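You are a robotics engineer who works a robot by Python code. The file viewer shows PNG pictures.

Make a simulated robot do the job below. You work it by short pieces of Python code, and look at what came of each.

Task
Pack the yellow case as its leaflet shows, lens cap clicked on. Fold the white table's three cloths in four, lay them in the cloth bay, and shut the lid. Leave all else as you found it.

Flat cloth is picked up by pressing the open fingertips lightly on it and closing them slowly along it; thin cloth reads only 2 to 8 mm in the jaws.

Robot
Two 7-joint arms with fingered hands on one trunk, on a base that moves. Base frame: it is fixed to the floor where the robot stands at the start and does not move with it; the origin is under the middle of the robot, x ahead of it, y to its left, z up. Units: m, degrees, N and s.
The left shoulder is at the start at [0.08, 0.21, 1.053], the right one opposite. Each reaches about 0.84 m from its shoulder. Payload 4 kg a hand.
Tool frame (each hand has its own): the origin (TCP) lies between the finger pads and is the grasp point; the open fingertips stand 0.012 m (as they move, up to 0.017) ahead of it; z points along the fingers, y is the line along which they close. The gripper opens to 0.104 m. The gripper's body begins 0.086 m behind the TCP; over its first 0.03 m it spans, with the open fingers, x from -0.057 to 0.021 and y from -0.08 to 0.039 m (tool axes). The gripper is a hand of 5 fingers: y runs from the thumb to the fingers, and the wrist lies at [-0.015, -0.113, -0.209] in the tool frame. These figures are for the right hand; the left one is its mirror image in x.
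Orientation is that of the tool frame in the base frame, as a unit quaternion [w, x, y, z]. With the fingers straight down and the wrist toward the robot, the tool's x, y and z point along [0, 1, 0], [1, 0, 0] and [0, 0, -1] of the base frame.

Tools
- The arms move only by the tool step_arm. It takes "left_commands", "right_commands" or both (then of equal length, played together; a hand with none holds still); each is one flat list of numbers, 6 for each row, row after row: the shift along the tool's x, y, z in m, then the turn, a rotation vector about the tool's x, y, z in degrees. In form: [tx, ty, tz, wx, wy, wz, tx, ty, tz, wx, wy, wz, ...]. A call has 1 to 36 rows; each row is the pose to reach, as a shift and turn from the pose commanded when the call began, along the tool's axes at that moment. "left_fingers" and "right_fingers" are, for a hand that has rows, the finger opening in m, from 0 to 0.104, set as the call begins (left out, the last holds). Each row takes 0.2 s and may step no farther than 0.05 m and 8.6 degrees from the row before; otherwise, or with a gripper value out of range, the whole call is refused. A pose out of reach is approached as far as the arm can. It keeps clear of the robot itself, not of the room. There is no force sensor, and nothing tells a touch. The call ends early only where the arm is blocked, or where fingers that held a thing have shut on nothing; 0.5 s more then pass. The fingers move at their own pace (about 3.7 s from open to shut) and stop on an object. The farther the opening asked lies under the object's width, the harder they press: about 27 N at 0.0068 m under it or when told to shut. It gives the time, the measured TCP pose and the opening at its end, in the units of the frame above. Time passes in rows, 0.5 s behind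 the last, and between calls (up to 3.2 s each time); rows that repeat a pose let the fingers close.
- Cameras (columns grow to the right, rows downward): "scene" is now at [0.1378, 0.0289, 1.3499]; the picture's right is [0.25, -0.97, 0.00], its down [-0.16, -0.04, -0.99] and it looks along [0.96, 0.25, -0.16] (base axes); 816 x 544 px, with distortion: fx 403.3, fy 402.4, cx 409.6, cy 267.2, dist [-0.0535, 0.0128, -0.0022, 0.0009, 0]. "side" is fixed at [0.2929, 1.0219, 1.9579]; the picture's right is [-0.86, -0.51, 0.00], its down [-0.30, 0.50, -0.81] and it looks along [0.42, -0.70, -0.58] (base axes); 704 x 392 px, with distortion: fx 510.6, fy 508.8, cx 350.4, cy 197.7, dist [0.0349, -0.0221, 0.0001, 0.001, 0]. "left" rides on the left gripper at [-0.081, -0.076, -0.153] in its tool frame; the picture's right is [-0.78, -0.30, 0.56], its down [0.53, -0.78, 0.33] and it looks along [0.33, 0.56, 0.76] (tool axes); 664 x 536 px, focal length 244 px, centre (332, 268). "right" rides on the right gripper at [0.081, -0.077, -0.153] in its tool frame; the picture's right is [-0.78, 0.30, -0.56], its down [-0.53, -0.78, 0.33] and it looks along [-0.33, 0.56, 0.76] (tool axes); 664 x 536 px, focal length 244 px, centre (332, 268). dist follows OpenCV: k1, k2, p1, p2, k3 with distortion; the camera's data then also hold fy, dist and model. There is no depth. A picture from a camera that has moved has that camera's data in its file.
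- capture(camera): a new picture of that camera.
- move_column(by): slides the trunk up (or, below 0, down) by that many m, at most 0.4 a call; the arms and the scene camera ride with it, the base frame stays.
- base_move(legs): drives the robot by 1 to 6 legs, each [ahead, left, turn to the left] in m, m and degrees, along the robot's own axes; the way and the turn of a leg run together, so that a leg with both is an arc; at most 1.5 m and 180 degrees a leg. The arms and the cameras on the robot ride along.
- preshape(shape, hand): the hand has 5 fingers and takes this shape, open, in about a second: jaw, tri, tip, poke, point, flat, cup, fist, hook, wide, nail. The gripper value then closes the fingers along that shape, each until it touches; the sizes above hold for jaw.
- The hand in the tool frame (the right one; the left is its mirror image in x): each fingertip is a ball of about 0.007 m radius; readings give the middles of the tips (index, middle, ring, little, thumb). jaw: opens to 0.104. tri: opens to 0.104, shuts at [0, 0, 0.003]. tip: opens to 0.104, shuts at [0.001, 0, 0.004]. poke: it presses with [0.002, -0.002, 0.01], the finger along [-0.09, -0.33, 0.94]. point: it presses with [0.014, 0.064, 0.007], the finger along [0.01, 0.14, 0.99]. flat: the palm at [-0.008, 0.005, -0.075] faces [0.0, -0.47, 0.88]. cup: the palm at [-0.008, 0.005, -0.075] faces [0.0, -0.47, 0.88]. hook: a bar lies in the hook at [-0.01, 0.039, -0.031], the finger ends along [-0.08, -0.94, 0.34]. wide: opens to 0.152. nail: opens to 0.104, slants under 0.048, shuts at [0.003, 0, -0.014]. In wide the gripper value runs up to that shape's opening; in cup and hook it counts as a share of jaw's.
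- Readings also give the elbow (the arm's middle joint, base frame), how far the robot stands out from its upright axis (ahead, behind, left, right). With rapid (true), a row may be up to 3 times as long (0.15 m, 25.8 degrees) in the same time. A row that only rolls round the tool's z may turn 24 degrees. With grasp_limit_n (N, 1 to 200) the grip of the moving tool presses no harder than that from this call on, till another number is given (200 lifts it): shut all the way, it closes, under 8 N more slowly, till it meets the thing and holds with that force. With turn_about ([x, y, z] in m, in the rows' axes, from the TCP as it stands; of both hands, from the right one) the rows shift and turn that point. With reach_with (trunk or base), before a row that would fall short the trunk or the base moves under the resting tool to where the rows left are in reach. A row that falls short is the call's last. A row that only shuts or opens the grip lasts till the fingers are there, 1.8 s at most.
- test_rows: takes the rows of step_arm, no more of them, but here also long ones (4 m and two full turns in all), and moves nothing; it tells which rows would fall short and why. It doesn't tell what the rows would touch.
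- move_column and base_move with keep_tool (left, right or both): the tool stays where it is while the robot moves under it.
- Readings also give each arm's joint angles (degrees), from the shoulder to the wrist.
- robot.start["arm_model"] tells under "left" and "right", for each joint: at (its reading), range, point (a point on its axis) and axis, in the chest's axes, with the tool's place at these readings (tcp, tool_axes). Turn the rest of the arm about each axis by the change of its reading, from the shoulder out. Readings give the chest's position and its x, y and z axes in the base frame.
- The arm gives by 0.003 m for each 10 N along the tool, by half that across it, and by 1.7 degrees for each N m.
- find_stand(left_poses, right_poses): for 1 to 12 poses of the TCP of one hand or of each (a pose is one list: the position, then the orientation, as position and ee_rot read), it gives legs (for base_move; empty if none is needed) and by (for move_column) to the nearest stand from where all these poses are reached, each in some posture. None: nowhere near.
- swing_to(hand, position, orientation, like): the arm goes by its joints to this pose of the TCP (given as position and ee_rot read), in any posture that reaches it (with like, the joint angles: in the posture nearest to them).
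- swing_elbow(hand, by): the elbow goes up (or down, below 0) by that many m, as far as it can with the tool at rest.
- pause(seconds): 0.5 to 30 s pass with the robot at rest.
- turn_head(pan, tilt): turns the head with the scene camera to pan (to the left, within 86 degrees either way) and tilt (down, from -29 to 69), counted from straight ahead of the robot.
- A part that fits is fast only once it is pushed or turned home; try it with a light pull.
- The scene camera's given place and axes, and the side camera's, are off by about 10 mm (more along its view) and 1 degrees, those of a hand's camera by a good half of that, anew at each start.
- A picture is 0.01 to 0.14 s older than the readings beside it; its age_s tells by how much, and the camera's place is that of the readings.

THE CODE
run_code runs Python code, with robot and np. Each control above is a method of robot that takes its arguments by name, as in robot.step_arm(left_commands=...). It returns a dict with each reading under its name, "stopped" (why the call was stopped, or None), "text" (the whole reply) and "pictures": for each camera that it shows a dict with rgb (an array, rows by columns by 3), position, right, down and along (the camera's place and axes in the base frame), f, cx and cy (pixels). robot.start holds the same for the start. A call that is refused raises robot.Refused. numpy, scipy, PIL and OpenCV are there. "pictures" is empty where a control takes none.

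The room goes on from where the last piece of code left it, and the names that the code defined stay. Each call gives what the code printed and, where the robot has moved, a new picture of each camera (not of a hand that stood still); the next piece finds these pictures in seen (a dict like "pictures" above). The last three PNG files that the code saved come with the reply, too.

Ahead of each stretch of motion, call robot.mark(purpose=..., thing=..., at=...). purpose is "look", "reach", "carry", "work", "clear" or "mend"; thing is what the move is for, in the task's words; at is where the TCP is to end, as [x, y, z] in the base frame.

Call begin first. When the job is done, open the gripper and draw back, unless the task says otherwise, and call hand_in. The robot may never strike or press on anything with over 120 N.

Request:
begin()

```text
The code runs in /workdir/runs/start0.
time: 0.0
left_position: [0.4199, 0.3819, 1.1389]
left_ee_rot: [0.0, 0.707, 0.707, -0.001]
left_finger_gap: 0.1038
left_shape: jaw
left_fingertips: [[-0.0066, 0.0576, 0.0032], [0.0112, 0.0585, 0.0036], [0.028, 0.0603, -0.0004], [0.0427, 0.0569, -0.0187], [0.0, -0.059, 0.0015]]
left_joint angles: [68.6, 101.0, -30.0, 85.0, 83.6, -115.3, 16.5]
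left_elbow: [0.179, 0.491, 1.093]
right_position: [0.5864, -0.0837, 1.1674]
right_ee_rot: [0.0, 0.708, 0.706, -0.001]
right_finger_gap: 0.1038
right_shape: jaw
right_fingertips: [[0.0059, 0.0576, 0.0029], [-0.0112, 0.0595, 0.0037], [-0.0281, 0.0589, 0.0011], [-0.0427, 0.0569, -0.0195], [0.0004, -0.0585, 0.0016]]
right_joint angles: [-32.3, 106.7, 29.9, 52.9, -51.5, -110.2, -8.1]
right_elbow: [0.322, -0.045, 1.122]
trunk travel left (down, up): [-0.428, 0.412]
robot x, y, heading: [0.0021, -0.0008, 0.1]
stands out: [0.66, 0.27, 0.56, 0.3]
chest position: [0.0028, 0.0016, 1.0525]
chest axes: [[1.0, 0.0, -0.0026], [0.0, 1.0, -0.0015], [0.0026, 0.0015, 1.0]]
head pan, tilt: [14.5, 9.3]
at 0 s; pictures: scene, right, left, side
```

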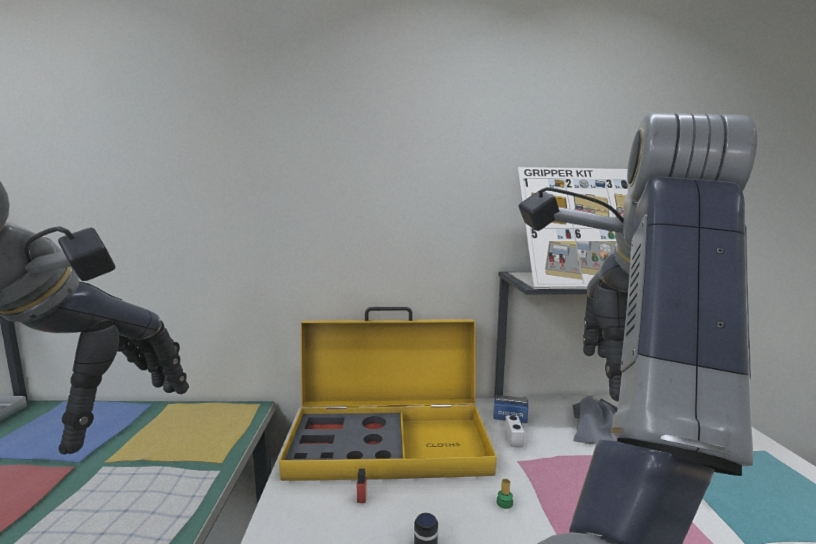

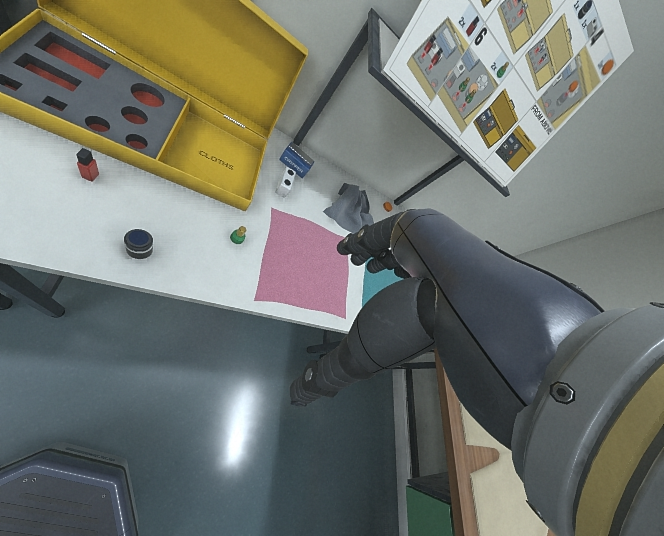

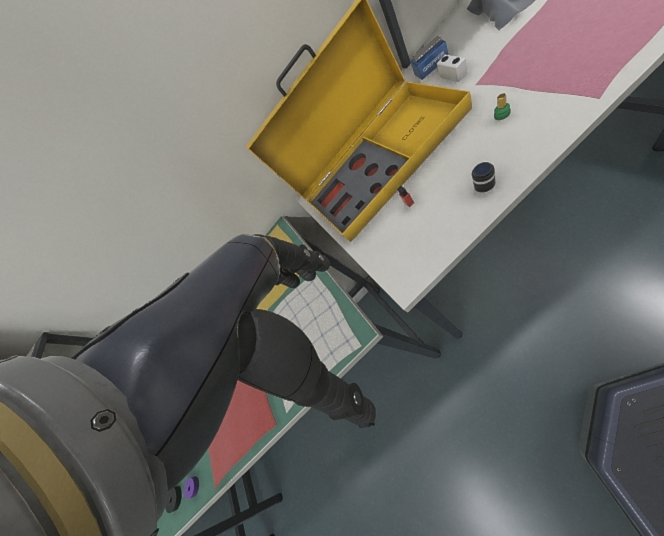

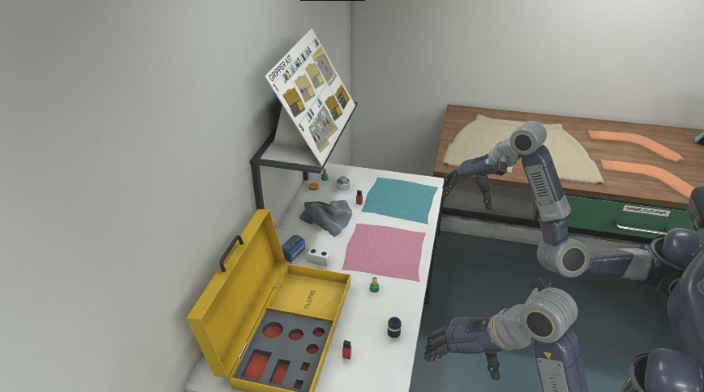

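```python
import numpy as np, cv2, json
from PIL import Image
print(robot.start.keys())
for k,v in robot.start.items():
    if k not in ('pictures','text'): print(k, v)
for k,p in robot.start['pictures'].items():
    print(k,{a:b for a,b in p.items() if a!='rgb'})
def save(p,name,box=None,s=2):
    im=Image.fromarray(p['rgb'] if isinstance(p,dict) else p)
    if box: im=im.crop(box)
    im=im.resize((int(im.width*s),int(im.height*s)),Image.LANCZOS); im.save(name)
P=robot.start['pictures']
save(P['right'],'a.png',(360,0,664,230),4)
save(P['side'],'b.png',(170,10,470,392),3)
save(P['scene'],'c.png',(500,150,660,310),6)
print([m for m in dir(robot) if not m.startswith('_')])
```

```text
dict_keys(['stopped', 'text', 'time', 'left_position', 'left_ee_rot', 'left_finger_gap', 'left_shape', 'left_fingertips', 'left_joint angles', 'left_elbow', 'right_position', 'right_ee_rot', 'right_finger_gap', 'right_shape', 'right_fingertips', 'right_joint angles', 'right_elbow', 'trunk travel left (down, up)', 'robot x, y, heading', 'stands out', 'chest position', 'chest axes', 'head pan, tilt', 'pictures', 'arm_model'])
stopped None
time 0.0
left_position [0.4199, 0.3819, 1.1389]
left_ee_rot [0.0, 0.707, 0.707, -0.001]
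left_finger_gap 0.1038
left_shape jaw
left_fingertips [[-0.0066, 0.0576, 0.0032], [0.0112, 0.0585, 0.0036], [0.028, 0.0603, -0.0004], [0.0427, 0.0569, -0.0187], [0.0, -0.059, 0.0015]]
left_joint angles [68.6, 101.0, -30.0, 85.0, 83.6, -115.3, 16.5]
left_elbow [0.179, 0.491, 1.093]
right_position [0.5864, -0.0837, 1.1674]
right_ee_rot [0.0, 0.708, 0.706, -0.001]
right_finger_gap 0.1038
right_shape jaw
right_fingertips [[0.0059, 0.0576, 0.0029], [-0.0112, 0.0595, 0.0037], [-0.0281, 0.0589, 0.0011], [-0.0427, 0.0569, -0.0195], [0.0004, -0.0585, 0.0016]]
right_joint angles [-32.3, 106.7, 29.9, 52.9, -51.5, -110.2, -8.1]
right_elbow [0.322, -0.045, 1.122]
trunk travel left (down, up) [-0.428, 0.412]
robot x, y, heading [0.0021, -0.0008, 0.1]
stands out [0.66, 0.27, 0.56, 0.3]
chest position [0.0028, 0.0016, 1.0525]
chest axes [[1.0, 0.0, -0.0026], [0.0, 1.0, -0.0015], [0.0026, 0.0015, 1.0]]
head pan, tilt [14.5, 9.3]
arm_model {'left': {'at': [68.57, 101.05, -29.99, 84.99, 83.62, -115.34, 16.5], 'range': [[-107.0, 107.0], [-66.0, 124.0], [-147.0, 147.0], [2.0, 147.0], [-164.0, 164.0], [-115.0, 115.0], [-172.0, 172.0]], 'point': [[0.077, 0.2083, 0.0706], [0.0772, 0.2084, 0.0006], [0.1094, 0.2906, 0.0181], [0.1766, 0.4892, 0.0418], [0.2116, 0.4457, 0.1224], [0.2998, 0.3932, 0.2987], [0.3421, 0.3933, 0.2429]], 'axis': [[-0.0026, -0.0015, 1.0], [0.9309, -0.3653, 0.0019], [-0.358, -0.9133, -0.194], [0.8425, -0.2265, -0.4887], [-0.4321, 0.2574, -0.8643], [-0.2258, -0.9588, -0.1726], [-0.6041, -0.0012, 0.7969]], 'slides': [False, False, False, False, False, False, False], 'tcp': [0.4139, 0.3785, 0.0898], 'tool_axes': [[-0.0005, 1.0, 0.0011], [1.0, 0.0005, 0.0028], [0.0028, 0.0011, -1.0]]}, 'right': {'at': [-32.3, 106.67, 29.94, 52.89, -51.48, -110.18, -8.08], 'range': [[-107.0, 107.0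], [-66.0, 124.0], [-147.0, 147.0], [2.0, 147.0], [-164.0, 164.0], [-115.0, 115.0], [-172.0, 172.0]], 'point': [[0.077, -0.2117, 0.07], [0.0772, -0.2116, 0.0], [0.15, -0.1656, 0.0261], [0.3188, -0.047, 0.0703], [0.3576, -0.0748, 0.156], [0.466, -0.1023, 0.3266], [0.5083, -0.1023, 0.2708]], 'axis': [[0.0026, 0.0015, -1.0], [0.5344, -0.8452, 0.0001], [0.8089, 0.5115, 0.2898], [0.5854, -0.6551, -0.4776], [0.5315, -0.1348, 0.8363], [-0.1144, -0.9896, -0.0868], [0.6045, 0.0, -0.7966]], 'slides': [False, False, False, False, False, False, False], 'tcp': [0.5802, -0.0872, 0.1178], 'tool_axes': [[0.0024, 1.0, 0.0018], [1.0, -0.0024, 0.0034], [0.0034, 0.0018, -1.0]]}}
scene {'position': array([0.1378, 0.0289, 1.3499]), 'right': array([ 2.501e-01, -9.682e-01,  8.000e-04]), 'down': array([-0.1587, -0.0418, -0.9864]), 'along': array([ 0.9551,  0.2466, -0.1641]), 'f': 403.3, 'cx': 409.6, 'cy': 267.2, 'fy': 402.4, 'dist': array([-0.0535,  0.0128, -0.0022,  0.0009,  0.    ]), 'model': 'radial', 'age_s': 0.033}
right {'position': array([ 0.5099, -0.0021,  1.3211]), 'right': array([ 0.2957, -0.776 ,  0.557 ]), 'down': array([-0.7787, -0.5336, -0.3301]), 'along': array([ 0.5534, -0.3361, -0.7621]), 'f': 243.6, 'cx': 332.0, 'cy': 268.0, 'age_s': 0.048}
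left {'position': array([0.3435, 0.3012, 1.2918]), 'right': array([-0.2968, -0.7776, -0.5544]), 'down': array([-0.7781,  0.5335, -0.3315]), 'along': array([ 0.5535,  0.333 , -0.7634]), 'f': 243.6, 'cx': 332.0, 'cy': 268.0, 'age_s': 0.031}
side {'position': array([0.2929, 1.0219, 1.9579]), 'right': array([-0.859, -0.512,  0.   ]), 'down': array([-0.2983,  0.5005, -0.8127]), 'along': array([ 0.4161, -0.6981, -0.5826]), 'f': 510.6, 'cx': 350.4, 'cy': 197.7, 'fy': 508.8, 'dist': array([ 0.0349, -0.0221,  0.0001,  0.001 ,  0.    ]), 'model': 'radial', 'age_s': 0.09}
['Refused', 'start']
at 0 s; pictures: a.png, b.png, c.png
```

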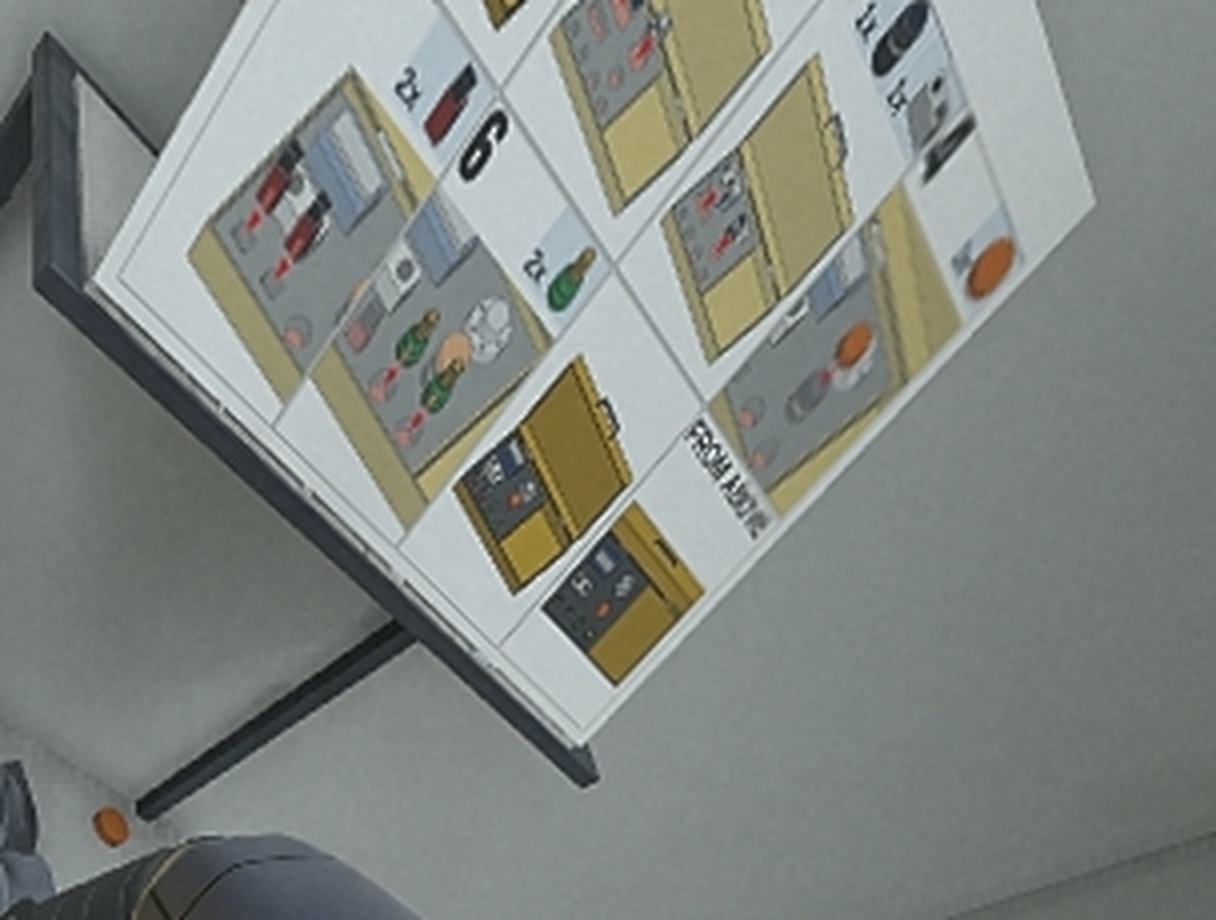

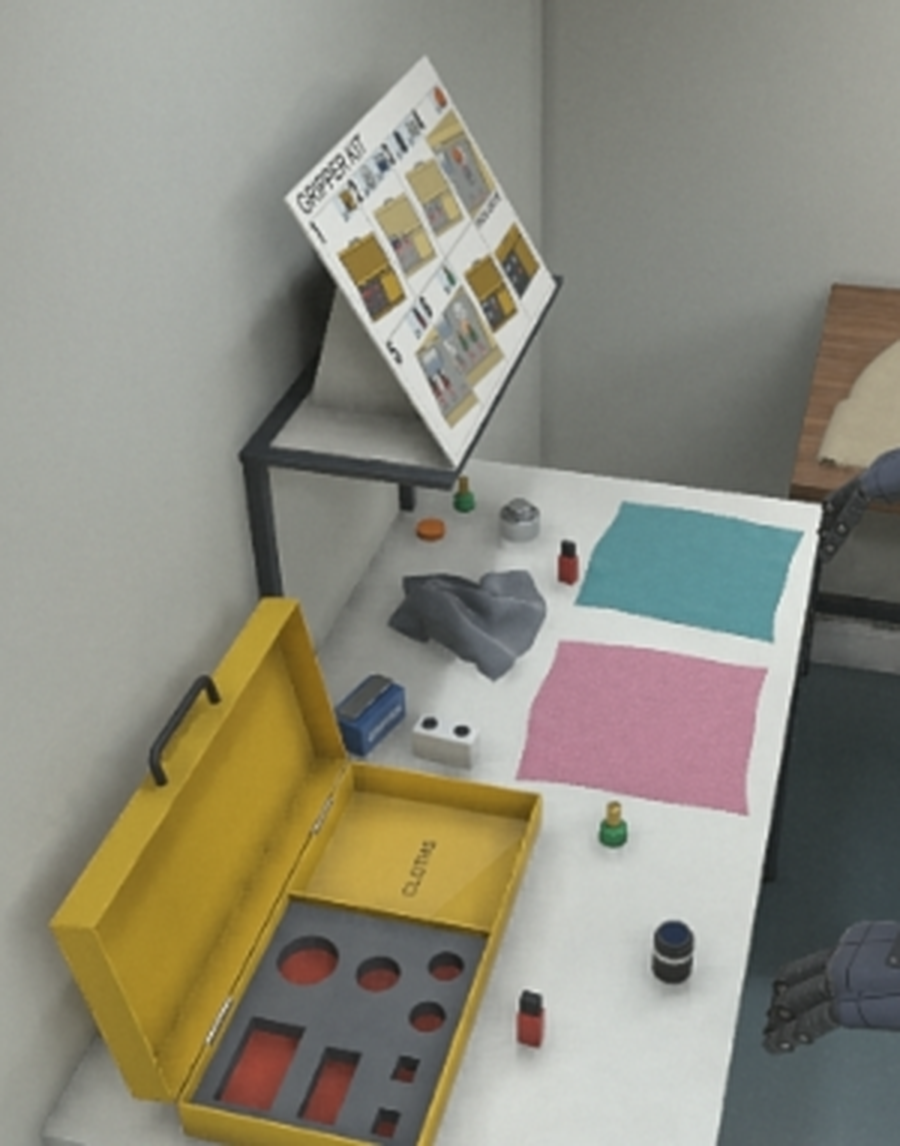

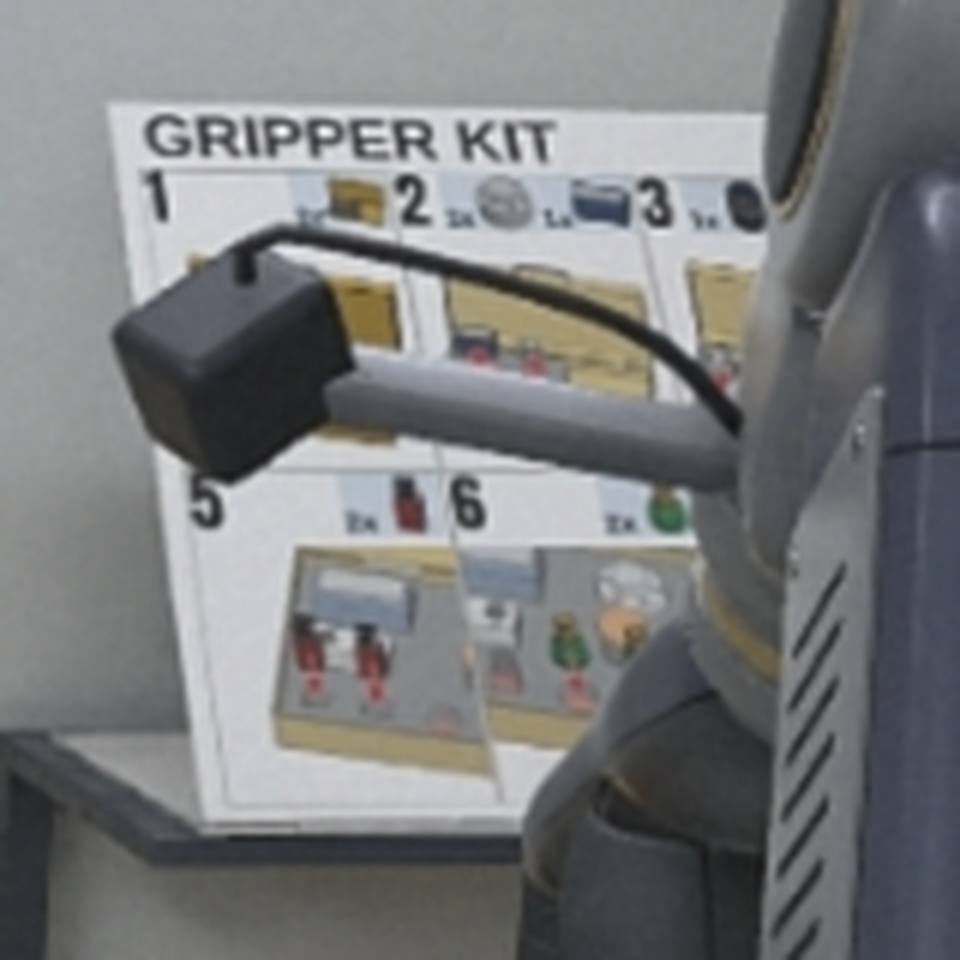

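```python
from scipy.spatial.transform import Rotation as Rot
def ray(p,u,v):
    f=p['f']; fy=p.get('fy',f)
    if 'dist' in p and p['dist'] is not None:
        K=np.array([[f,0,p['cx']],[0,fy,p['cy']],[0,0,1.]])
        x,y=cv2.undistortPoints(np.array([[[u,v]]],float),K,np.array(p['dist'],float))[0,0]
    else: x,y=(u-p['cx'])/f,(v-p['cy'])/fy
    d=x*np.array(p['right'])+y*np.array(p['down'])+np.array(p['along'])
    return np.array(p['position']),d/np.linalg.norm(d)
def onz(p,u,v,z):
    o,d=ray(p,u,v); return o+d*(z-o[2])/d[2]
def proj(p,X):
    X=np.atleast_2d(np.array(X,float))-p['position']
    c=np.stack([X@p['right'],X@p['down'],X@p['along']],1)
    f=p['f']; fy=p.get('fy',f)
    K=np.array([[f,0,p['cx']],[0,fy,p['cy']],[0,0,1.]])
    d=np.array(p['dist'],float) if p.get('dist') is not None else np.zeros(5)
    return cv2.projectPoints(c,np.zeros(3),np.zeros(3),K,d)[0][:,0,:]
def tri(*obs):
    A=np.zeros((3,3));b=np.zeros(3);R=[]
    for p,u,v in obs:
        o,d=ray(p,u,v); M=np.eye(3)-np.outer(d,d); A+=M;b+=M@o;R.append((o,M))
    X=np.linalg.solve(A,b)
    return X.round(4),[round(float(np.linalg.norm(M@(X-o))),4) for o,M in R]
np.set_printoptions(precision=4,suppress=True,linewidth=160)
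P0=P
print('lens top',tri((P['scene'],426,520),(P['right'],138,239),(P['left'],484,170),(P['side'],394.5,321.5)))
print('green top',tri((P['scene'],505,481),(P['right'],242,228),(P['left'],501,96),(P['side'],374.7,278.5)))
print('red top',tri((P['scene'],362,471),(P['right'],83,152),(P['left'],401,188),(P['side'],347,342)))
print('pink c near-left',tri((P['right'],254,300),(P['left'],600,98),(P['side'],419,281)))
print('pink c far-left',tri((P['scene'],518,461),(P['right'],272,208),(P['left'],476,84),(P['side'],342,269.5)))
print('case corner',tri((P['scene'],495,457),(P['right'],251,200),(P['left'],470,93),(P['side'],350.5,275)))
print('table corner',tri((P['left'],407,311),(P['side'],413,392)))
print('leaflet TL',tri((P['scene'],518,167),(P['side'],265,75)))
print('leaflet BL',tri((P['scene'],534,288),(P['side'],321.5,165),(P['right'],383,71)))
print('leaflet BR',tri((P['side'],356,104),(P['right'],506,186)))
print('leaflet TR',tri((P['side'],311.5,28.5),(P['right'],634,51)))
print('orange',tri((P['side'],313.5,186),(P['right'],388,206.5)))
```

```text
lens top (array([0.6717, 0.1372, 0.8475]), [0.007, 0.0047, 0.0159, 0.0053])
green top (array([0.8006, 0.0174, 0.8458]), [0.0065, 0.0058, 0.0153, 0.0045])
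red top (array([0.7468, 0.2732, 0.8591]), [0.005, 0.0072, 0.0139, 0.0026])
pink c near-left (array([ 0.6974, -0.0928,  0.7885]), [0.0075, 0.013, 0.0075])
pink c far-left (array([ 0.9347, -0.0099,  0.7965]), [0.0087, 0.0051, 0.0163, 0.0046])
case corner (array([0.8761, 0.0375, 0.8403]), [0.0075, 0.0093, 0.0177, 0.0033])
table corner (array([0.4938, 0.3689, 0.9238]), [0.0286, 0.0286])
leaflet TL (array([1.1527, 0.0241, 1.4299]), [0.001, 0.001])
leaflet BL (array([ 1.0148, -0.0241,  1.1666]), [0.0055, 0.0002, 0.0053])
leaflet BR (array([ 1.1383, -0.4364,  1.1654]), [0.001, 0.001])
leaflet TR (array([ 1.2854, -0.3942,  1.4245]), [0.0045, 0.0045])
orange (array([ 1.2939, -0.3662,  0.7937]), [0.0004, 0.0004])
at 0 s; pictures: none, as the robot has not moved
```

```python
def ortho(p,z,org,ang,ur,vr,res=0.002,grid=0.1):
    # table frame: u ahead(depth), v left. image up = +u, left=+v
    a=np.radians(ang); eu=np.array([np.cos(a),np.sin(a),0]); ev=np.array([-np.sin(a),np.cos(a),0])
    us=np.arange(ur[1],ur[0],-res); vs=np.arange(vr[1],vr[0],-res)
    U,V=np.meshgrid(us,vs,indexing='ij')
    X=np.array([org[0],org[1],z])+U[...,None]*eu+V[...,None]*ev
    Xf=X.reshape(-1,3)
    D=Xf-p['position']; c=np.stack([D@p['right'],D@p['down'],D@p['along']],1)
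    x=c[:,0]/c[:,2];y=c[:,1]/c[:,2]
    if p.get('dist') is not None:
        k1,k2,p1,p2,k3=p['dist']; r2=x*x+y*y; g=1+k1*r2+k2*r2*r2+k3*r2**3
        x,y=x*g+2*p1*x*y+p2*(r2+2*x*x), y*g+p1*(r2+2*y*y)+2*p2*x*y
    mu=(x*p['f']+p['cx']);mv=(y*p.get('fy',p['f'])+p['cy'])
    mu[c[:,2]<0.02]=-10
    im=cv2.remap(p['rgb'],mu.reshape(U.shape).astype('f4'),mv.reshape(U.shape).astype('f4'),cv2.INTER_CUBIC)
    im=np.ascontiguousarray(im)
    if grid:
        ov=im.copy()
        for u in np.arange(np.ceil(ur[0]/grid)*grid,ur[1],grid):
            r=int(round((ur[1]-u)/res)); cv2.line(ov,(0,r),(im.shape[1],r),(0,255,255),1); cv2.putText(im,'%.2f'%u,(2,r-2),0,0.4,(255,0,0),1); cv2.putText(ov,'%.2f'%u,(2,r-2),0,0.4,(255,0,0),1)
        for v in np.arange(np.ceil(vr[0]/grid)*grid,vr[1],grid):
            r=int(round((vr[1]-v)/res)); cv2.line(ov,(r,0),(r,im.shape[0]),(0,255,255),1); cv2.putText(im,'%.2f'%v,(r+2,12),0,0.4,(255,0,0),1); cv2.putText(ov,'%.2f'%v,(r+2,12),0,0.4,(255,0,0),1)
        im=cv2.addWeighted(im,0.7,ov,0.3,0)
    return im
for k,n in (('side','a'),('right','b'),('left','c')):
    Image.fromarray(ortho(P[k],0.79,(0,0),16.7,(0.3,1.4),(-1.2,0.6),0.0015)).save(n+'.png')
```

```text
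at 0 s; pictures: a.png, b.png, c.png
```

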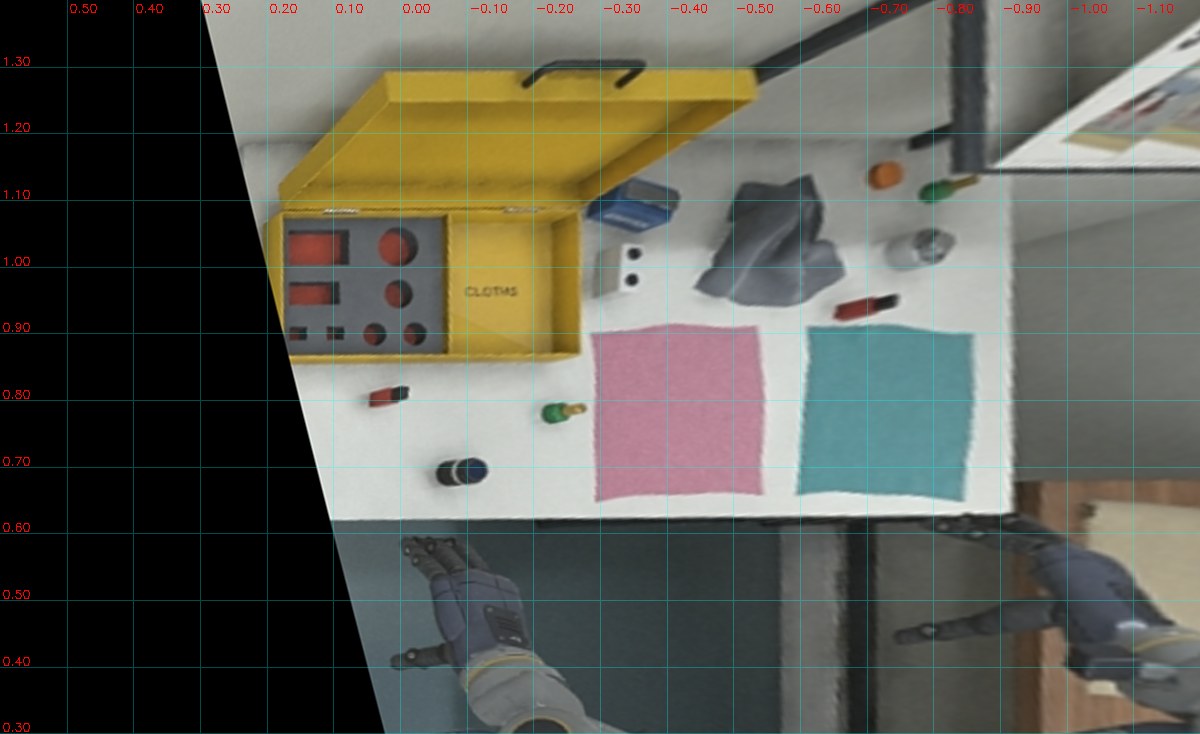

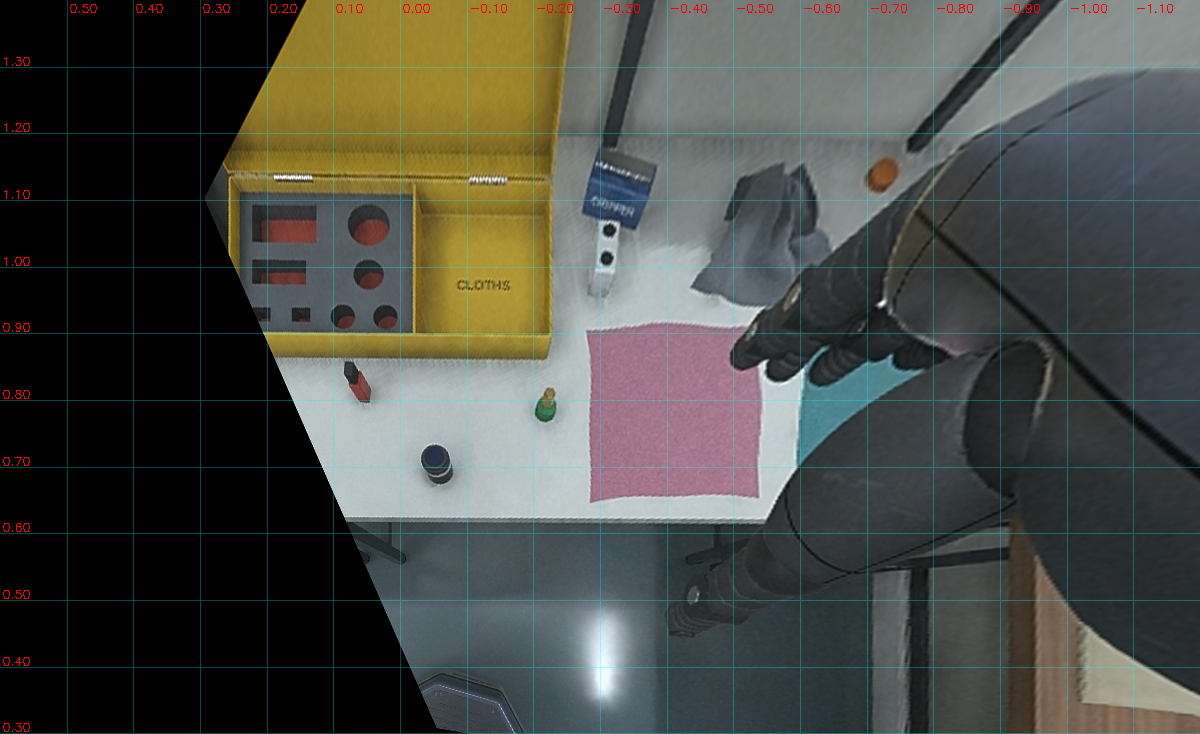

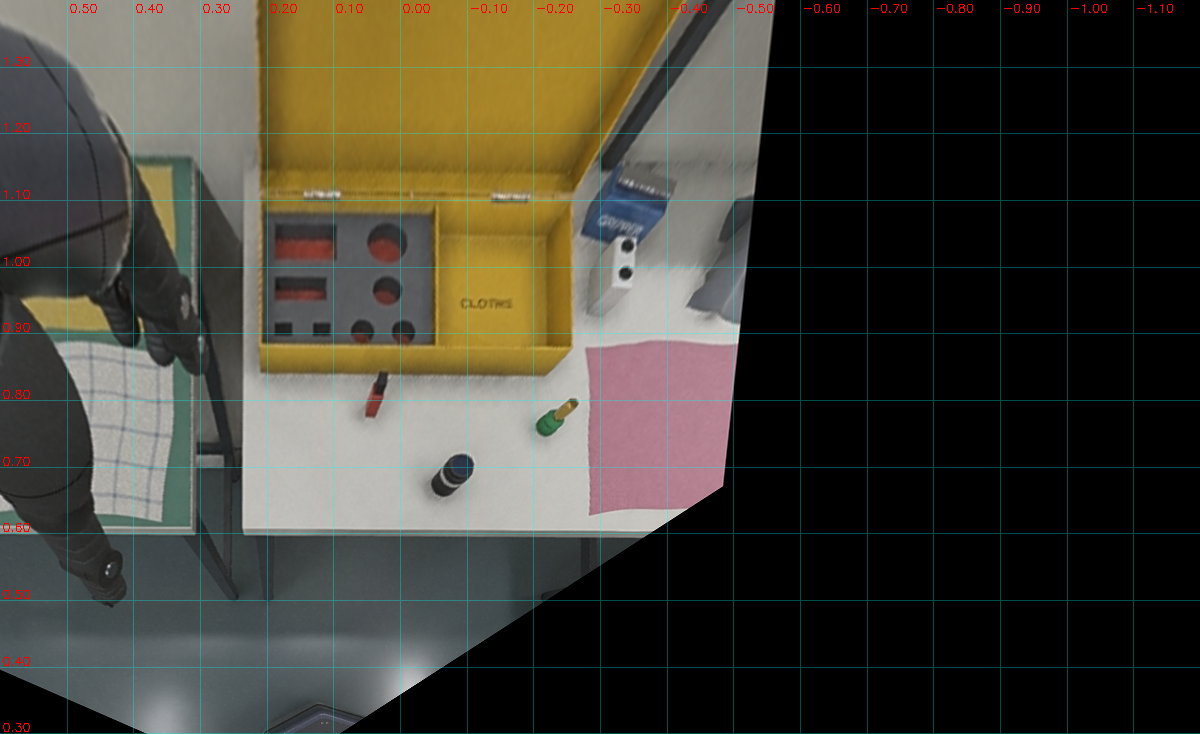

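```python
TH=16.7
def Rz(d): return Rot.from_euler('z',d,degrees=True).as_matrix()
def T2B(p): return Rz(TH)@np.array(p,float)
def B2T(p): return Rz(-TH)@np.array(p,float)
RD=np.array([[0,1,0],[1,0,0],[0,0,-1.]])
def ori(yaw=0,pitch=0,roll=0):
    """table-frame yaw; pitch>0: fingers point more ahead (+tool y); roll about the tool y. returns base-frame matrix"""
    return Rz(TH+yaw)@RD@Rot.from_euler('x',-pitch,degrees=True).as_matrix()@Rot.from_euler('y',roll,degrees=True).as_matrix()
def q2R(q): return Rot.from_quat([q[1],q[2],q[3],q[0]]).as_matrix()
def R2q(R):
    q=Rot.from_matrix(R).as_quat(); return [float(q[3]),float(q[0]),float(q[1]),float(q[2])]
AM=robot.start['arm_model']
def fk(h,q):
    m=AM[h]; R=np.eye(3); t=np.zeros(3); pts=[]; axs=[]
    for i in range(7):
        a=np.array(m['axis'][i]);a=a/np.linalg.norm(a); p=np.array(m['point'][i])
        pts.append(R@p+t); axs.append(R@a)
        Ri=Rot.from_rotvec(a*np.radians(q[i]-m['at'][i])).as_matrix()
        t=t+R@(p-Ri@p); R=R@Ri
    return R@np.array(m['tcp'])+t, R@Rot.from_matrix(np.array(m['tool_axes']).T).as_matrix(), np.array(pts), np.array(axs)
from scipy.optimize import least_squares
def ik(h,pos,R,chest,q0=None,w=0.0005):
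    cp,cR=chest
    p=cR.T@(pos-cp); Rt=cR.T@R
    rg=np.array(AM[h]['range']); 
    if q0 is None: q0=np.array([10,50,-30 if h=='left' else 30,70,0,-40,0.])
    def f(q):
        a,b,_,_=fk(h,q); return np.r_[(a-p)*10,Rot.from_matrix(b@Rt.T).as_rotvec()*2,w*(q-q0)*0.1]
    s=least_squares(f,np.clip(q0,rg[:,0]+1,rg[:,1]-1),bounds=(rg[:,0],rg[:,1]))
    a,b,pts,_=fk(h,s.x)
    return s.x.round(0),round(float(np.linalg.norm(a-p)),4),np.array([B2T(cR@x+cp) for x in pts[[3,5]]]).round(3)
def chestT(u,v,z,hd=0): return T2B([u,v,z]),Rz(TH+hd)
print(ori(0,20)[:,2])
for cz in (1.05,1.15,1.25):
  ch=chestT(0.35,-0.52,cz)
  print(cz)
  for h,p,R in (('right',(1.02,-0.77,0.82),ori(0)),('right',(1.135,-0.72,0.80),ori(0)),('left',(1.075,-0.32,0.83),ori(-15)),('right',(0.66,-0.53,0.80),ori(0)),('right',(0.80,-0.72,0.95),ori(0))):
    print(h,p,*ik(h,T2B(p),R,ch))
for X in ([1.0148,-0.0241,1.1666],[1.1383,-0.4364,1.1654]): print(B2T(X))
print(B2T(tri((P['side'],252,161),(P['scene'],499,272),(P['right'],372,9))[0]),B2T(tri((P['side'],321,170),(P['scene'],525,293),(P['right'],369,72))[0]))
print(tri((P['right'],62,450),(P['left'],588,425)))
```

```text
[ 0.3276  0.0983 -0.9397]
1.05
right (1.02, -0.77, 0.82) [ -2.  56.  15.  66.  -6. -83. -12.] 0.0 [[ 0.664 -0.718  0.865]
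 [ 0.907 -0.785  1.029]]
right (1.135, -0.72, 0.8) [ -1.  82.  15.   8. -14. -53.  -2.] 0.0 [[ 0.722 -0.722  0.99 ]
 [ 1.022 -0.735  1.009]]
left (1.075, -0.32, 0.83) [ 10.  68. -18.  43.  25. -73. -12.] 0.0 [[ 0.693 -0.258  0.921]
 [ 0.969 -0.276  1.039]]
right (0.66, -0.53, 0.8) [ -70.   16.   13.  128.  -37. -115.   31.] 0.0 [[ 0.445 -0.671  0.756]
 [ 0.547 -0.545  1.009]]
right (0.8, -0.72, 0.95) [  42.   71.  -46.  117.   53. -115.   44.] 0.0 [[ 0.624 -0.93   0.939]
 [ 0.687 -0.735  1.159]]
1.15
right (1.02, -0.77, 0.82) [ -2.  46.  17.  61.  -5. -70. -13.] 0.0 [[ 0.631 -0.716  0.93 ]
 [ 0.907 -0.785  1.029]]
right (1.135, -0.72, 0.8) [  0.  75.  17.   2. -16. -39.  -1.] 0.0066 [[ 0.712 -0.726  1.055]
 [ 1.009 -0.735  1.007]]
left (1.075, -0.32, 0.83) [ 10.  60. -19.  38.  25. -61. -15.] 0.0 [[ 0.674 -0.262  0.986]
 [ 0.969 -0.276  1.039]]
right (0.66, -0.53, 0.8) [-37.  -3. -20. 121. -31. -94.  48.] 0.0 [[ 0.404 -0.758  0.851]
 [ 0.547 -0.545  1.009]]
right (0.8, -0.72, 0.95) [ -16.   33.   19.  121.   -9. -115.  -10.] 0.0 [[ 0.567 -0.685  0.888]
 [ 0.687 -0.735  1.159]]
1.25
right (1.02, -0.77, 0.82) [ -2.  42.  19.  49.  -3. -53. -15.] 0.0 [[ 0.614 -0.719  1.014]
 [ 0.907 -0.785  1.029]]
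right (1.135, -0.72, 0.8) [ -0.  65.  20.   2. -20. -25.   0.] 0.0289 [[ 0.692 -0.724  1.108]
 [ 0.976 -0.733  1.009]]
left (1.075, -0.32, 0.83) [  7.  58. -15.  21.  27. -44. -23.] 0.0 [[ 0.671 -0.278  1.078]
 [ 0.969 -0.276  1.039]]
right (0.66, -0.53, 0.8) [-28. -12. -24. 106. -34. -73.  55.] 0.0 [[ 0.361 -0.777  0.96 ]
 [ 0.547 -0.545  1.009]]
right (0.8, -0.72, 0.95) [-11.  12.  12. 118.  -1. -93.  -3.] 0.0 [[ 0.469 -0.719  0.952]
 [ 0.687 -0.735  1.159]]
[ 0.9651 -0.3147  1.1666]
[ 0.9649 -0.7451  1.1654]
[ 1.1747 -0.2944  1.1631] [ 0.9615 -0.296   1.1568]
(array([ 0.0549,  0.1388, -0.619 ]), [0.0308, 0.0308])
at 0 s; pictures: none, as the robot has not moved
```

```python
from scipy.spatial.transform import Slerp
S=dict(robot.start)
LOG=[]   # all pictures with state
def upd(r,tag=''):
    global S
    for k,v in r.items():
        if k!='pictures': S[k]=v
    if r.get('stopped'): print('STOPPED:',r['stopped'])
    return r
def cur(h): return np.array(S[h+'_position'],float), q2R(S[h+'_ee_rot'])
def st(hs=('left','right')):
    x,y,hd=S['robot x, y, heading']
    print('t',S['time'],'base T',B2T([x,y,0])[:2],round(hd-TH,2),'chest z',S['chest position'][2],'head',S['head pan, tilt'])
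    for h in hs:
        p,R=cur(h); Rt=Rz(-TH)@R
        print(h,B2T(p),'y',Rt[:,1].round(3),'z',Rt[:,2].round(3),'gap',S[h+'_finger_gap'],S[h+'_shape'],'q',S[h+'_joint angles'],'elb',B2T(S[h+'_elbow']).round(3))
def dense(p0,R0,wps,blend):
    pts=[(p0,R0,None)]+[(np.array(w[0],float),w[1],(w[2] if len(w)>2 else None)) for w in wps]
    def lerp(a,b,t):
        return a[0]+(b[0]-a[0])*t, Rot.from_rotvec(Rot.from_matrix(b[1]@a[1].T).as_rotvec()*t).as_matrix()@a[1]
    out=[];n=len(pts)
    L=[np.linalg.norm(pts[i+1][0]-pts[i][0]) for i in range(n-1)]
    bl=[0]+[min(blend,0.5*L[i-1],0.5*L[i]) for i in range(1,n-1)]+[0]
    for i in range(n-1):
        t0=bl[i]/L[i] if L[i]>1e-6 else 0; t1=1-(bl[i+1]/L[i] if L[i]>1e-6 else 0)
        for t in np.linspace(t0,t1,30): out.append((*lerp(pts[i],pts[i+1],t),pts[i+1][2]))
        if i<n-2 and bl[i+1]>0:
            a=lerp(pts[i],pts[i+1],t1); c=lerp(pts[i+1],pts[i+2],bl[i+1]/L[i+1])
            for t in np.linspace(0,1,14)[1:-1]:
                out.append((*lerp(lerp(a,pts[i+1],t),lerp(pts[i+1],c,t),t),pts[i+1][2] if t<0.5 else pts[i+2][2]))
    return out
def timeit(D,v,w):
    s=[0]
    for a,b in zip(D[:-1],D[1:]):
        vv=b[2] or v
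        s.append(s[-1]+max(np.linalg.norm(b[0]-a[0])/vv,np.degrees(Rot.from_matrix(b[1]@a[1].T).magnitude())/w,1e-9))
    return np.array(s)
def ease(N):
    sp=np.ones(N)
    if N>=5: sp[0]=0.5; sp[-1]=0.35; sp[-2]=0.75
    elif N>=3: sp[0]=0.7; sp[-1]=0.5
    return np.cumsum(sp)
def plan(targets,v=0.04,w=7.5,blend=0.04,nmin=1,base=None):
    Ds={};N=nmin
    for h,wps in targets.items():
        p0,R0=(base or {}).get(h) or cur(h)
        D=dense(p0,R0,wps,blend); s=timeit(D,v,w); Ds[h]=(D,s,p0,R0)
        while ease(N)[-1]<s[-1]: N+=1
    out={}
    for h,(D,s,p0,R0) in Ds.items():
        e=ease(N); ss=e/e[-1]*s[-1]
        P_=np.array([d[0] for d in D]); sl=Slerp(s,Rot.from_matrix([d[1] for d in D]))
        out[h]=[(np.array([np.interp(x,s,P_[:,k]) for k in range(3)]),sl(min(x,s[-1])).as_matrix()) for x in ss]
    return out
def torows(poses,p0,R0):
    return [float(x) for p,R in poses for x in np.r_[R0.T@(p-p0),np.degrees(Rot.from_matrix(R0.T@R).as_rotvec())]]
CMD={}
def play(PP,lf=None,rf=None,base=None,test=False,hold=0,**kw):
    PP={h:list(ps)+[ps[-1]]*hold for h,ps in PP.items()}
    N=len(next(iter(PP.values()))); B={h:((base or {}).get(h) or cur(h)) for h in PP}
    if test:
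        idx=np.unique(np.linspace(0,N-1,min(N,36)).round().astype(int))
        r=robot.test_rows(**{h+'_commands':torows([PP[h][i] for i in idx],*B[h]) for h in PP}); print(N,'rows;',r['text']); return r
    i=0
    while i<N:
        a={h+'_commands':torows(PP[h][i:i+36],*B[h]) for h in PP}
        if i==0:
            if lf is not None: a['left_fingers']=lf
            if rf is not None: a['right_fingers']=rf
        r=upd(robot.step_arm(**a,**kw))
        for h in PP: B[h]=PP[h][min(i+35,N-1)]; CMD[h]=B[h]
        if r.get('stopped'): print(r['text']); break
        i+=36
    for h in PP:
        e=B2T(cur(h)[0]-PP[h][-1][0])
        if np.linalg.norm(e)>0.0015: print(h,'off target by',e)
    return r
def W(wps): return [(T2B(w[0]),)+tuple(w[1:]) for w in wps]
def go(left=None,right=None,lf=None,rf=None,v=0.04,w=7.5,blend=0.04,nmin=1,cmd=False,test=False,hold=0,**kw):
    tg={h:W(x) for h,x in (('left',left),('right',right)) if x}
    base={h:CMD[h] for h in tg} if cmd else None
    return play(plan(tg,v,w,blend,nmin,base),lf,rf,base,test,hold,**kw)
def mark(purpose,thing,atT): robot.mark(purpose=purpose,thing=thing,at=[float(x) for x in T2B(atT)])
def cap(c):
    r=robot.capture(camera=c); p=r['pictures'][c]; return p
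def drive(u,v,hd=0,**kw):
    x,y,h=S['robot x, y, heading']; d=Rz(-h)@(T2B([u,v,0])-np.array([x,y,0])); dh=TH+hd-h
    a=np.radians(dh)
    if abs(a)>1e-3:
        M=np.array([[np.sin(a),-(1-np.cos(a))],[1-np.cos(a),np.sin(a)]])/a; d2=np.linalg.solve(M,d[:2])
    else: d2=d[:2]
    return upd(robot.base_move(legs=[[float(d2[0]),float(d2[1]),float(dh)]],**kw))
mark('reach','gripper kit parts on the white table',(0.78,-0.76,0.98))
r=upd(robot.move_column(by=0.15,keep_tool='both')); print(r['text'])
Rb=Rz(0.1)@RD
r=go(left=[(B2T([0.44,0.24,0.98]),Rz(-5)@RD)],right=[(B2T([0.44,-0.25,0.98]),Rz(5)@RD)])
st()
```

```text
time: 2.8
left_position: [0.42, 0.3815, 1.1382]
left_ee_rot: [0.0, 0.707, 0.707, -0.002]
left_finger_gap: 0.1038
left_shape: jaw
left_fingertips: [[-0.0066, 0.0576, 0.0032], [0.0112, 0.0585, 0.0036], [0.028, 0.0603, -0.0004], [0.0427, 0.0569, -0.0187], [0.0, -0.059, 0.0015]]
left_joint angles: [75.2, 76.2, -40.4, 106.8, 73.7, -106.1, 15.9]
left_elbow: [0.141, 0.491, 1.116]
right_position: [0.5858, -0.0834, 1.1666]
right_ee_rot: [-0.001, 0.708, 0.706, -0.002]
right_finger_gap: 0.1038
right_shape: jaw
right_fingertips: [[0.0059, 0.0576, 0.0029], [-0.0112, 0.0595, 0.0037], [-0.0281, 0.0589, 0.0011], [-0.0427, 0.0569, -0.0195], [0.0004, -0.0585, 0.0016]]
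right_joint angles: [-38.5, 81.4, 34.3, 78.0, -47.7, -104.6, -13.5]
right_elbow: [0.303, -0.018, 1.141]
trunk travel left (down, up): [-0.578, 0.262]
robot x, y, heading: [0.0021, -0.0008, 0.1]
stands out: [0.66, 0.27, 0.56, 0.3]
chest position: [0.003, 0.0019, 1.2021]
chest axes: [[1.0, 0.0, -0.0024], [0.0, 1.0, -0.0016], [0.0024, 0.0016, 1.0]]
head pan, tilt: [14.5, 9.3]
left off target by [-0.0011 -0.0004  0.0015]
t 5.8 base T [ 0.0018 -0.0014] -16.6 chest z 1.2019 head [14.5, 9.3]
left [0.4893 0.103  0.9815] y [ 0.931 -0.366 -0.003] z [-0.003  0.001 -1.   ] gap 0.1038 jaw q [69.7, 58.2, -73.6, 123.0, 47.2, -88.8, 32.8] elb [0.274 0.391 1.039]
right [ 0.3491 -0.3669  0.9802] y [ 0.978 -0.207  0.004] z [ 0.004 -0.002 -1.   ] gap 0.1038 jaw q [-39.7, 51.7, 68.7, 122.4, -26.2, -107.3, -54.5] elb [ 0.222 -0.117  1.01 ]
at 6 s; pictures: scene, right, left, side
```

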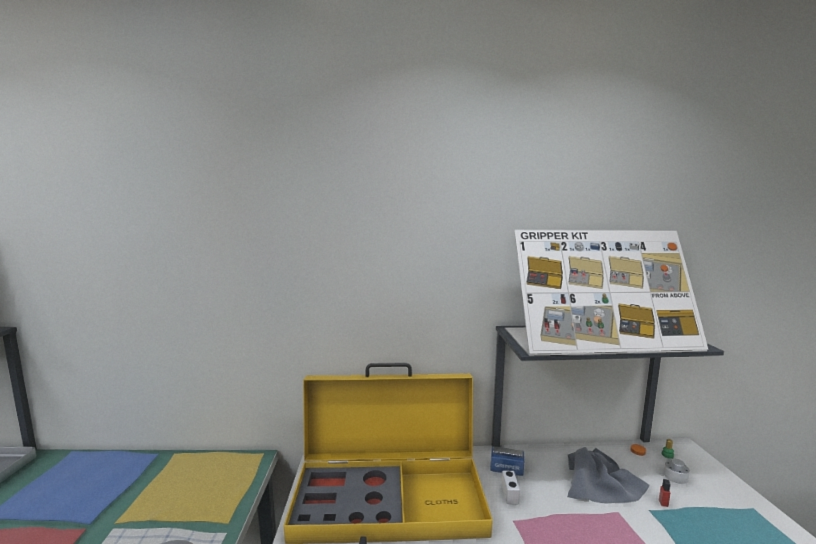

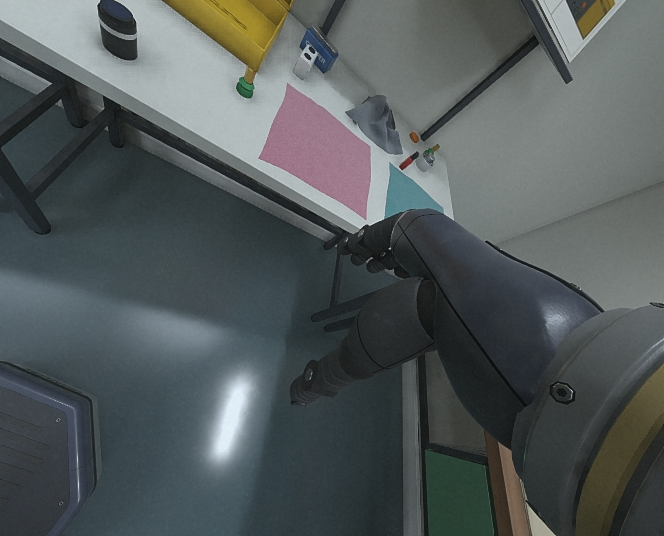

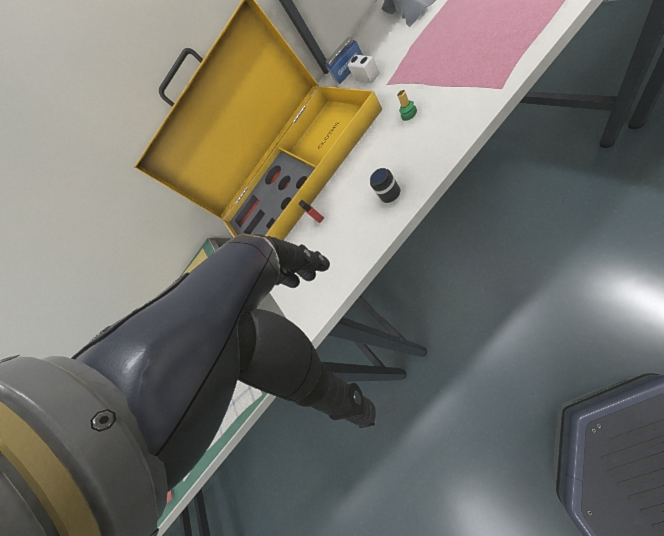

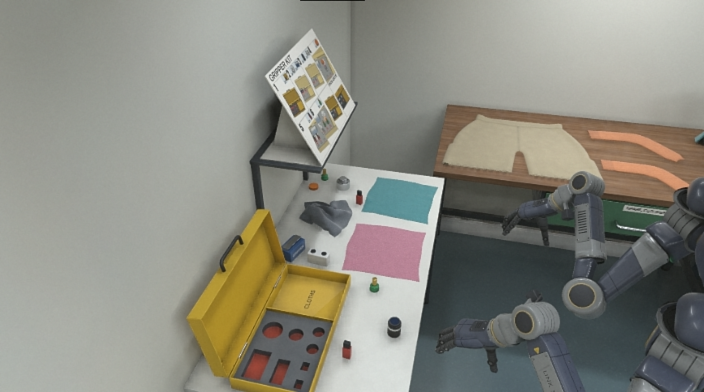

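```python
P1=dict(seen); ALL=[('p0',k,v) for k,v in P0.items()]+[('p1',k,v) for k,v in P1.items()]
print('foot white table right', B2T(onz(P1['left'],607,145,0.0)),B2T(onz(P1['right'],313,319,0.0)),B2T(tri((P1['left'],607,145),(P1['right'],313,319))[0]))
print('foot wooden', B2T(onz(P1['left'],637,126,0.0)),B2T(onz(P1['right'],326,329,0.0)))
print('left foot',B2T(onz(P1['left'],424,351,0.0)),B2T(onz(P1['right'],42,230,0.0)))
for z in (0.15,0.2,0.25,0.3):
    print(z,'base corners',onz(P1['left'],563,406,z),onz(P1['right'],97,397,z),onz(P1['left'],557,507,z),onz(P1['right'],100,486,z), onz(P0['left'],595,386,z),onz(P0['right'],128,461,z))
print('wood corner',B2T(onz(P1['side'],435,171,0.79)),B2T(onz(P1['side'],690,203,0.79)))
save(P1['scene'],'a.png',(505,220,725,365),6)
```

```text
foot white table right [ 0.6404 -0.8535  0.    ] [ 0.6594 -0.8623  0.    ] [ 0.6472 -0.8526  0.0089]
foot wooden [ 0.607  -0.9454  0.    ] [ 0.6281 -0.951   0.    ]
left foot [0.6453 0.2045 0.    ] [0.6696 0.2154 0.    ]
0.15 base corners [0.2387 0.1077 0.15  ] [ 0.2572 -0.098   0.15  ] [0.0669 0.2757 0.15  ] [ 0.1024 -0.2446  0.15  ] [0.2356 0.1151 0.15  ] [ 0.2653 -0.0878  0.15  ]
0.2 base corners [0.2447 0.1106 0.2   ] [ 0.2622 -0.102   0.2   ] [0.0816 0.2701 0.2   ] [ 0.1153 -0.2411  0.2   ] [0.2403 0.1233 0.2   ] [ 0.2758 -0.0841  0.2   ]
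0.25 base corners [0.2506 0.1135 0.25  ] [ 0.2673 -0.106   0.25  ] [0.0963 0.2644 0.25  ] [ 0.1282 -0.2376  0.25  ] [0.2451 0.1314 0.25  ] [ 0.2862 -0.0805  0.25  ]
0.3 base corners [0.2566 0.1164 0.3   ] [ 0.2723 -0.11    0.3   ] [0.111  0.2588 0.3   ] [ 0.1411 -0.2341  0.3   ] [0.2498 0.1396 0.3   ] [ 0.2967 -0.0768  0.3   ]
wood corner [ 0.6714 -0.9613  0.79  ] [-0.2961 -0.9678  0.79  ]
at 6 s; pictures: a.png
```

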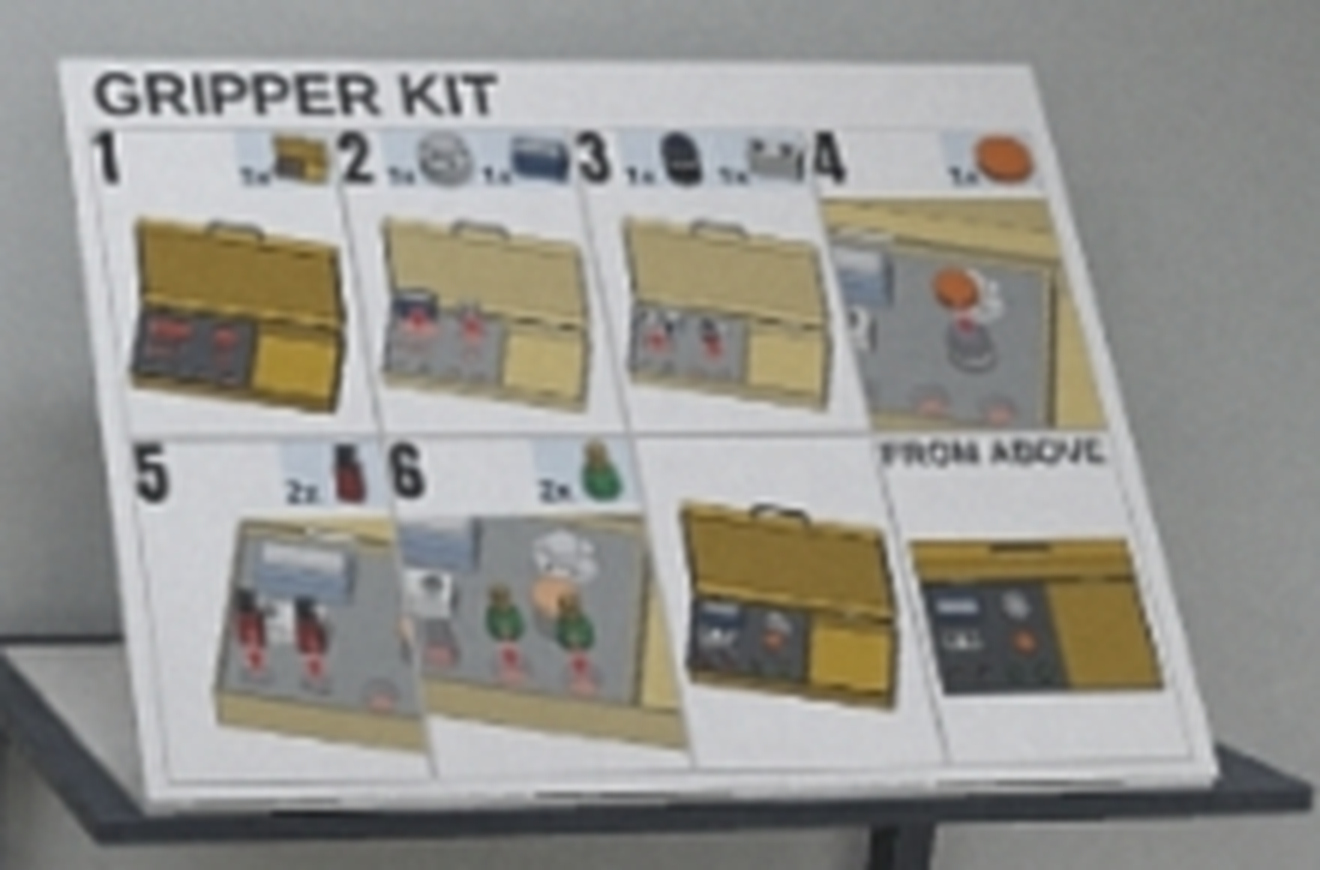

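```python
mark('reach','silver adapter and blue gripper (leaflet step 2)',(0.80,-0.77,0.98))
r=drive(0.36,-0.53)
r=upd(robot.turn_head(pan=0,tilt=38))
st(); print(S['stands out'])
```

```text
t 10.9 base T [ 0.3532 -0.5435] -0.9 chest z 1.2019 head [-0.1, 38.0]
left [ 0.7925 -0.3121  0.9815] y [ 0.995 -0.096 -0.003] z [-0.003  0.001 -1.   ] gap 0.1038 jaw q [69.7, 58.3, -73.6, 123.0, 47.2, -88.8, 32.8] elb [ 0.506 -0.094  1.039]
right [ 0.787  -0.8028  0.9805] y [0.998 0.069 0.001] z [ 0.001 -0.002 -1.   ] gap 0.1038 jaw q [-39.5, 51.7, 68.6, 122.4, -26.2, -107.4, -54.5] elb [ 0.595 -0.597  1.01 ]
[0.52, 0.27, 0.53, 0.33]
at 11 s; pictures: scene, right, left, side
```

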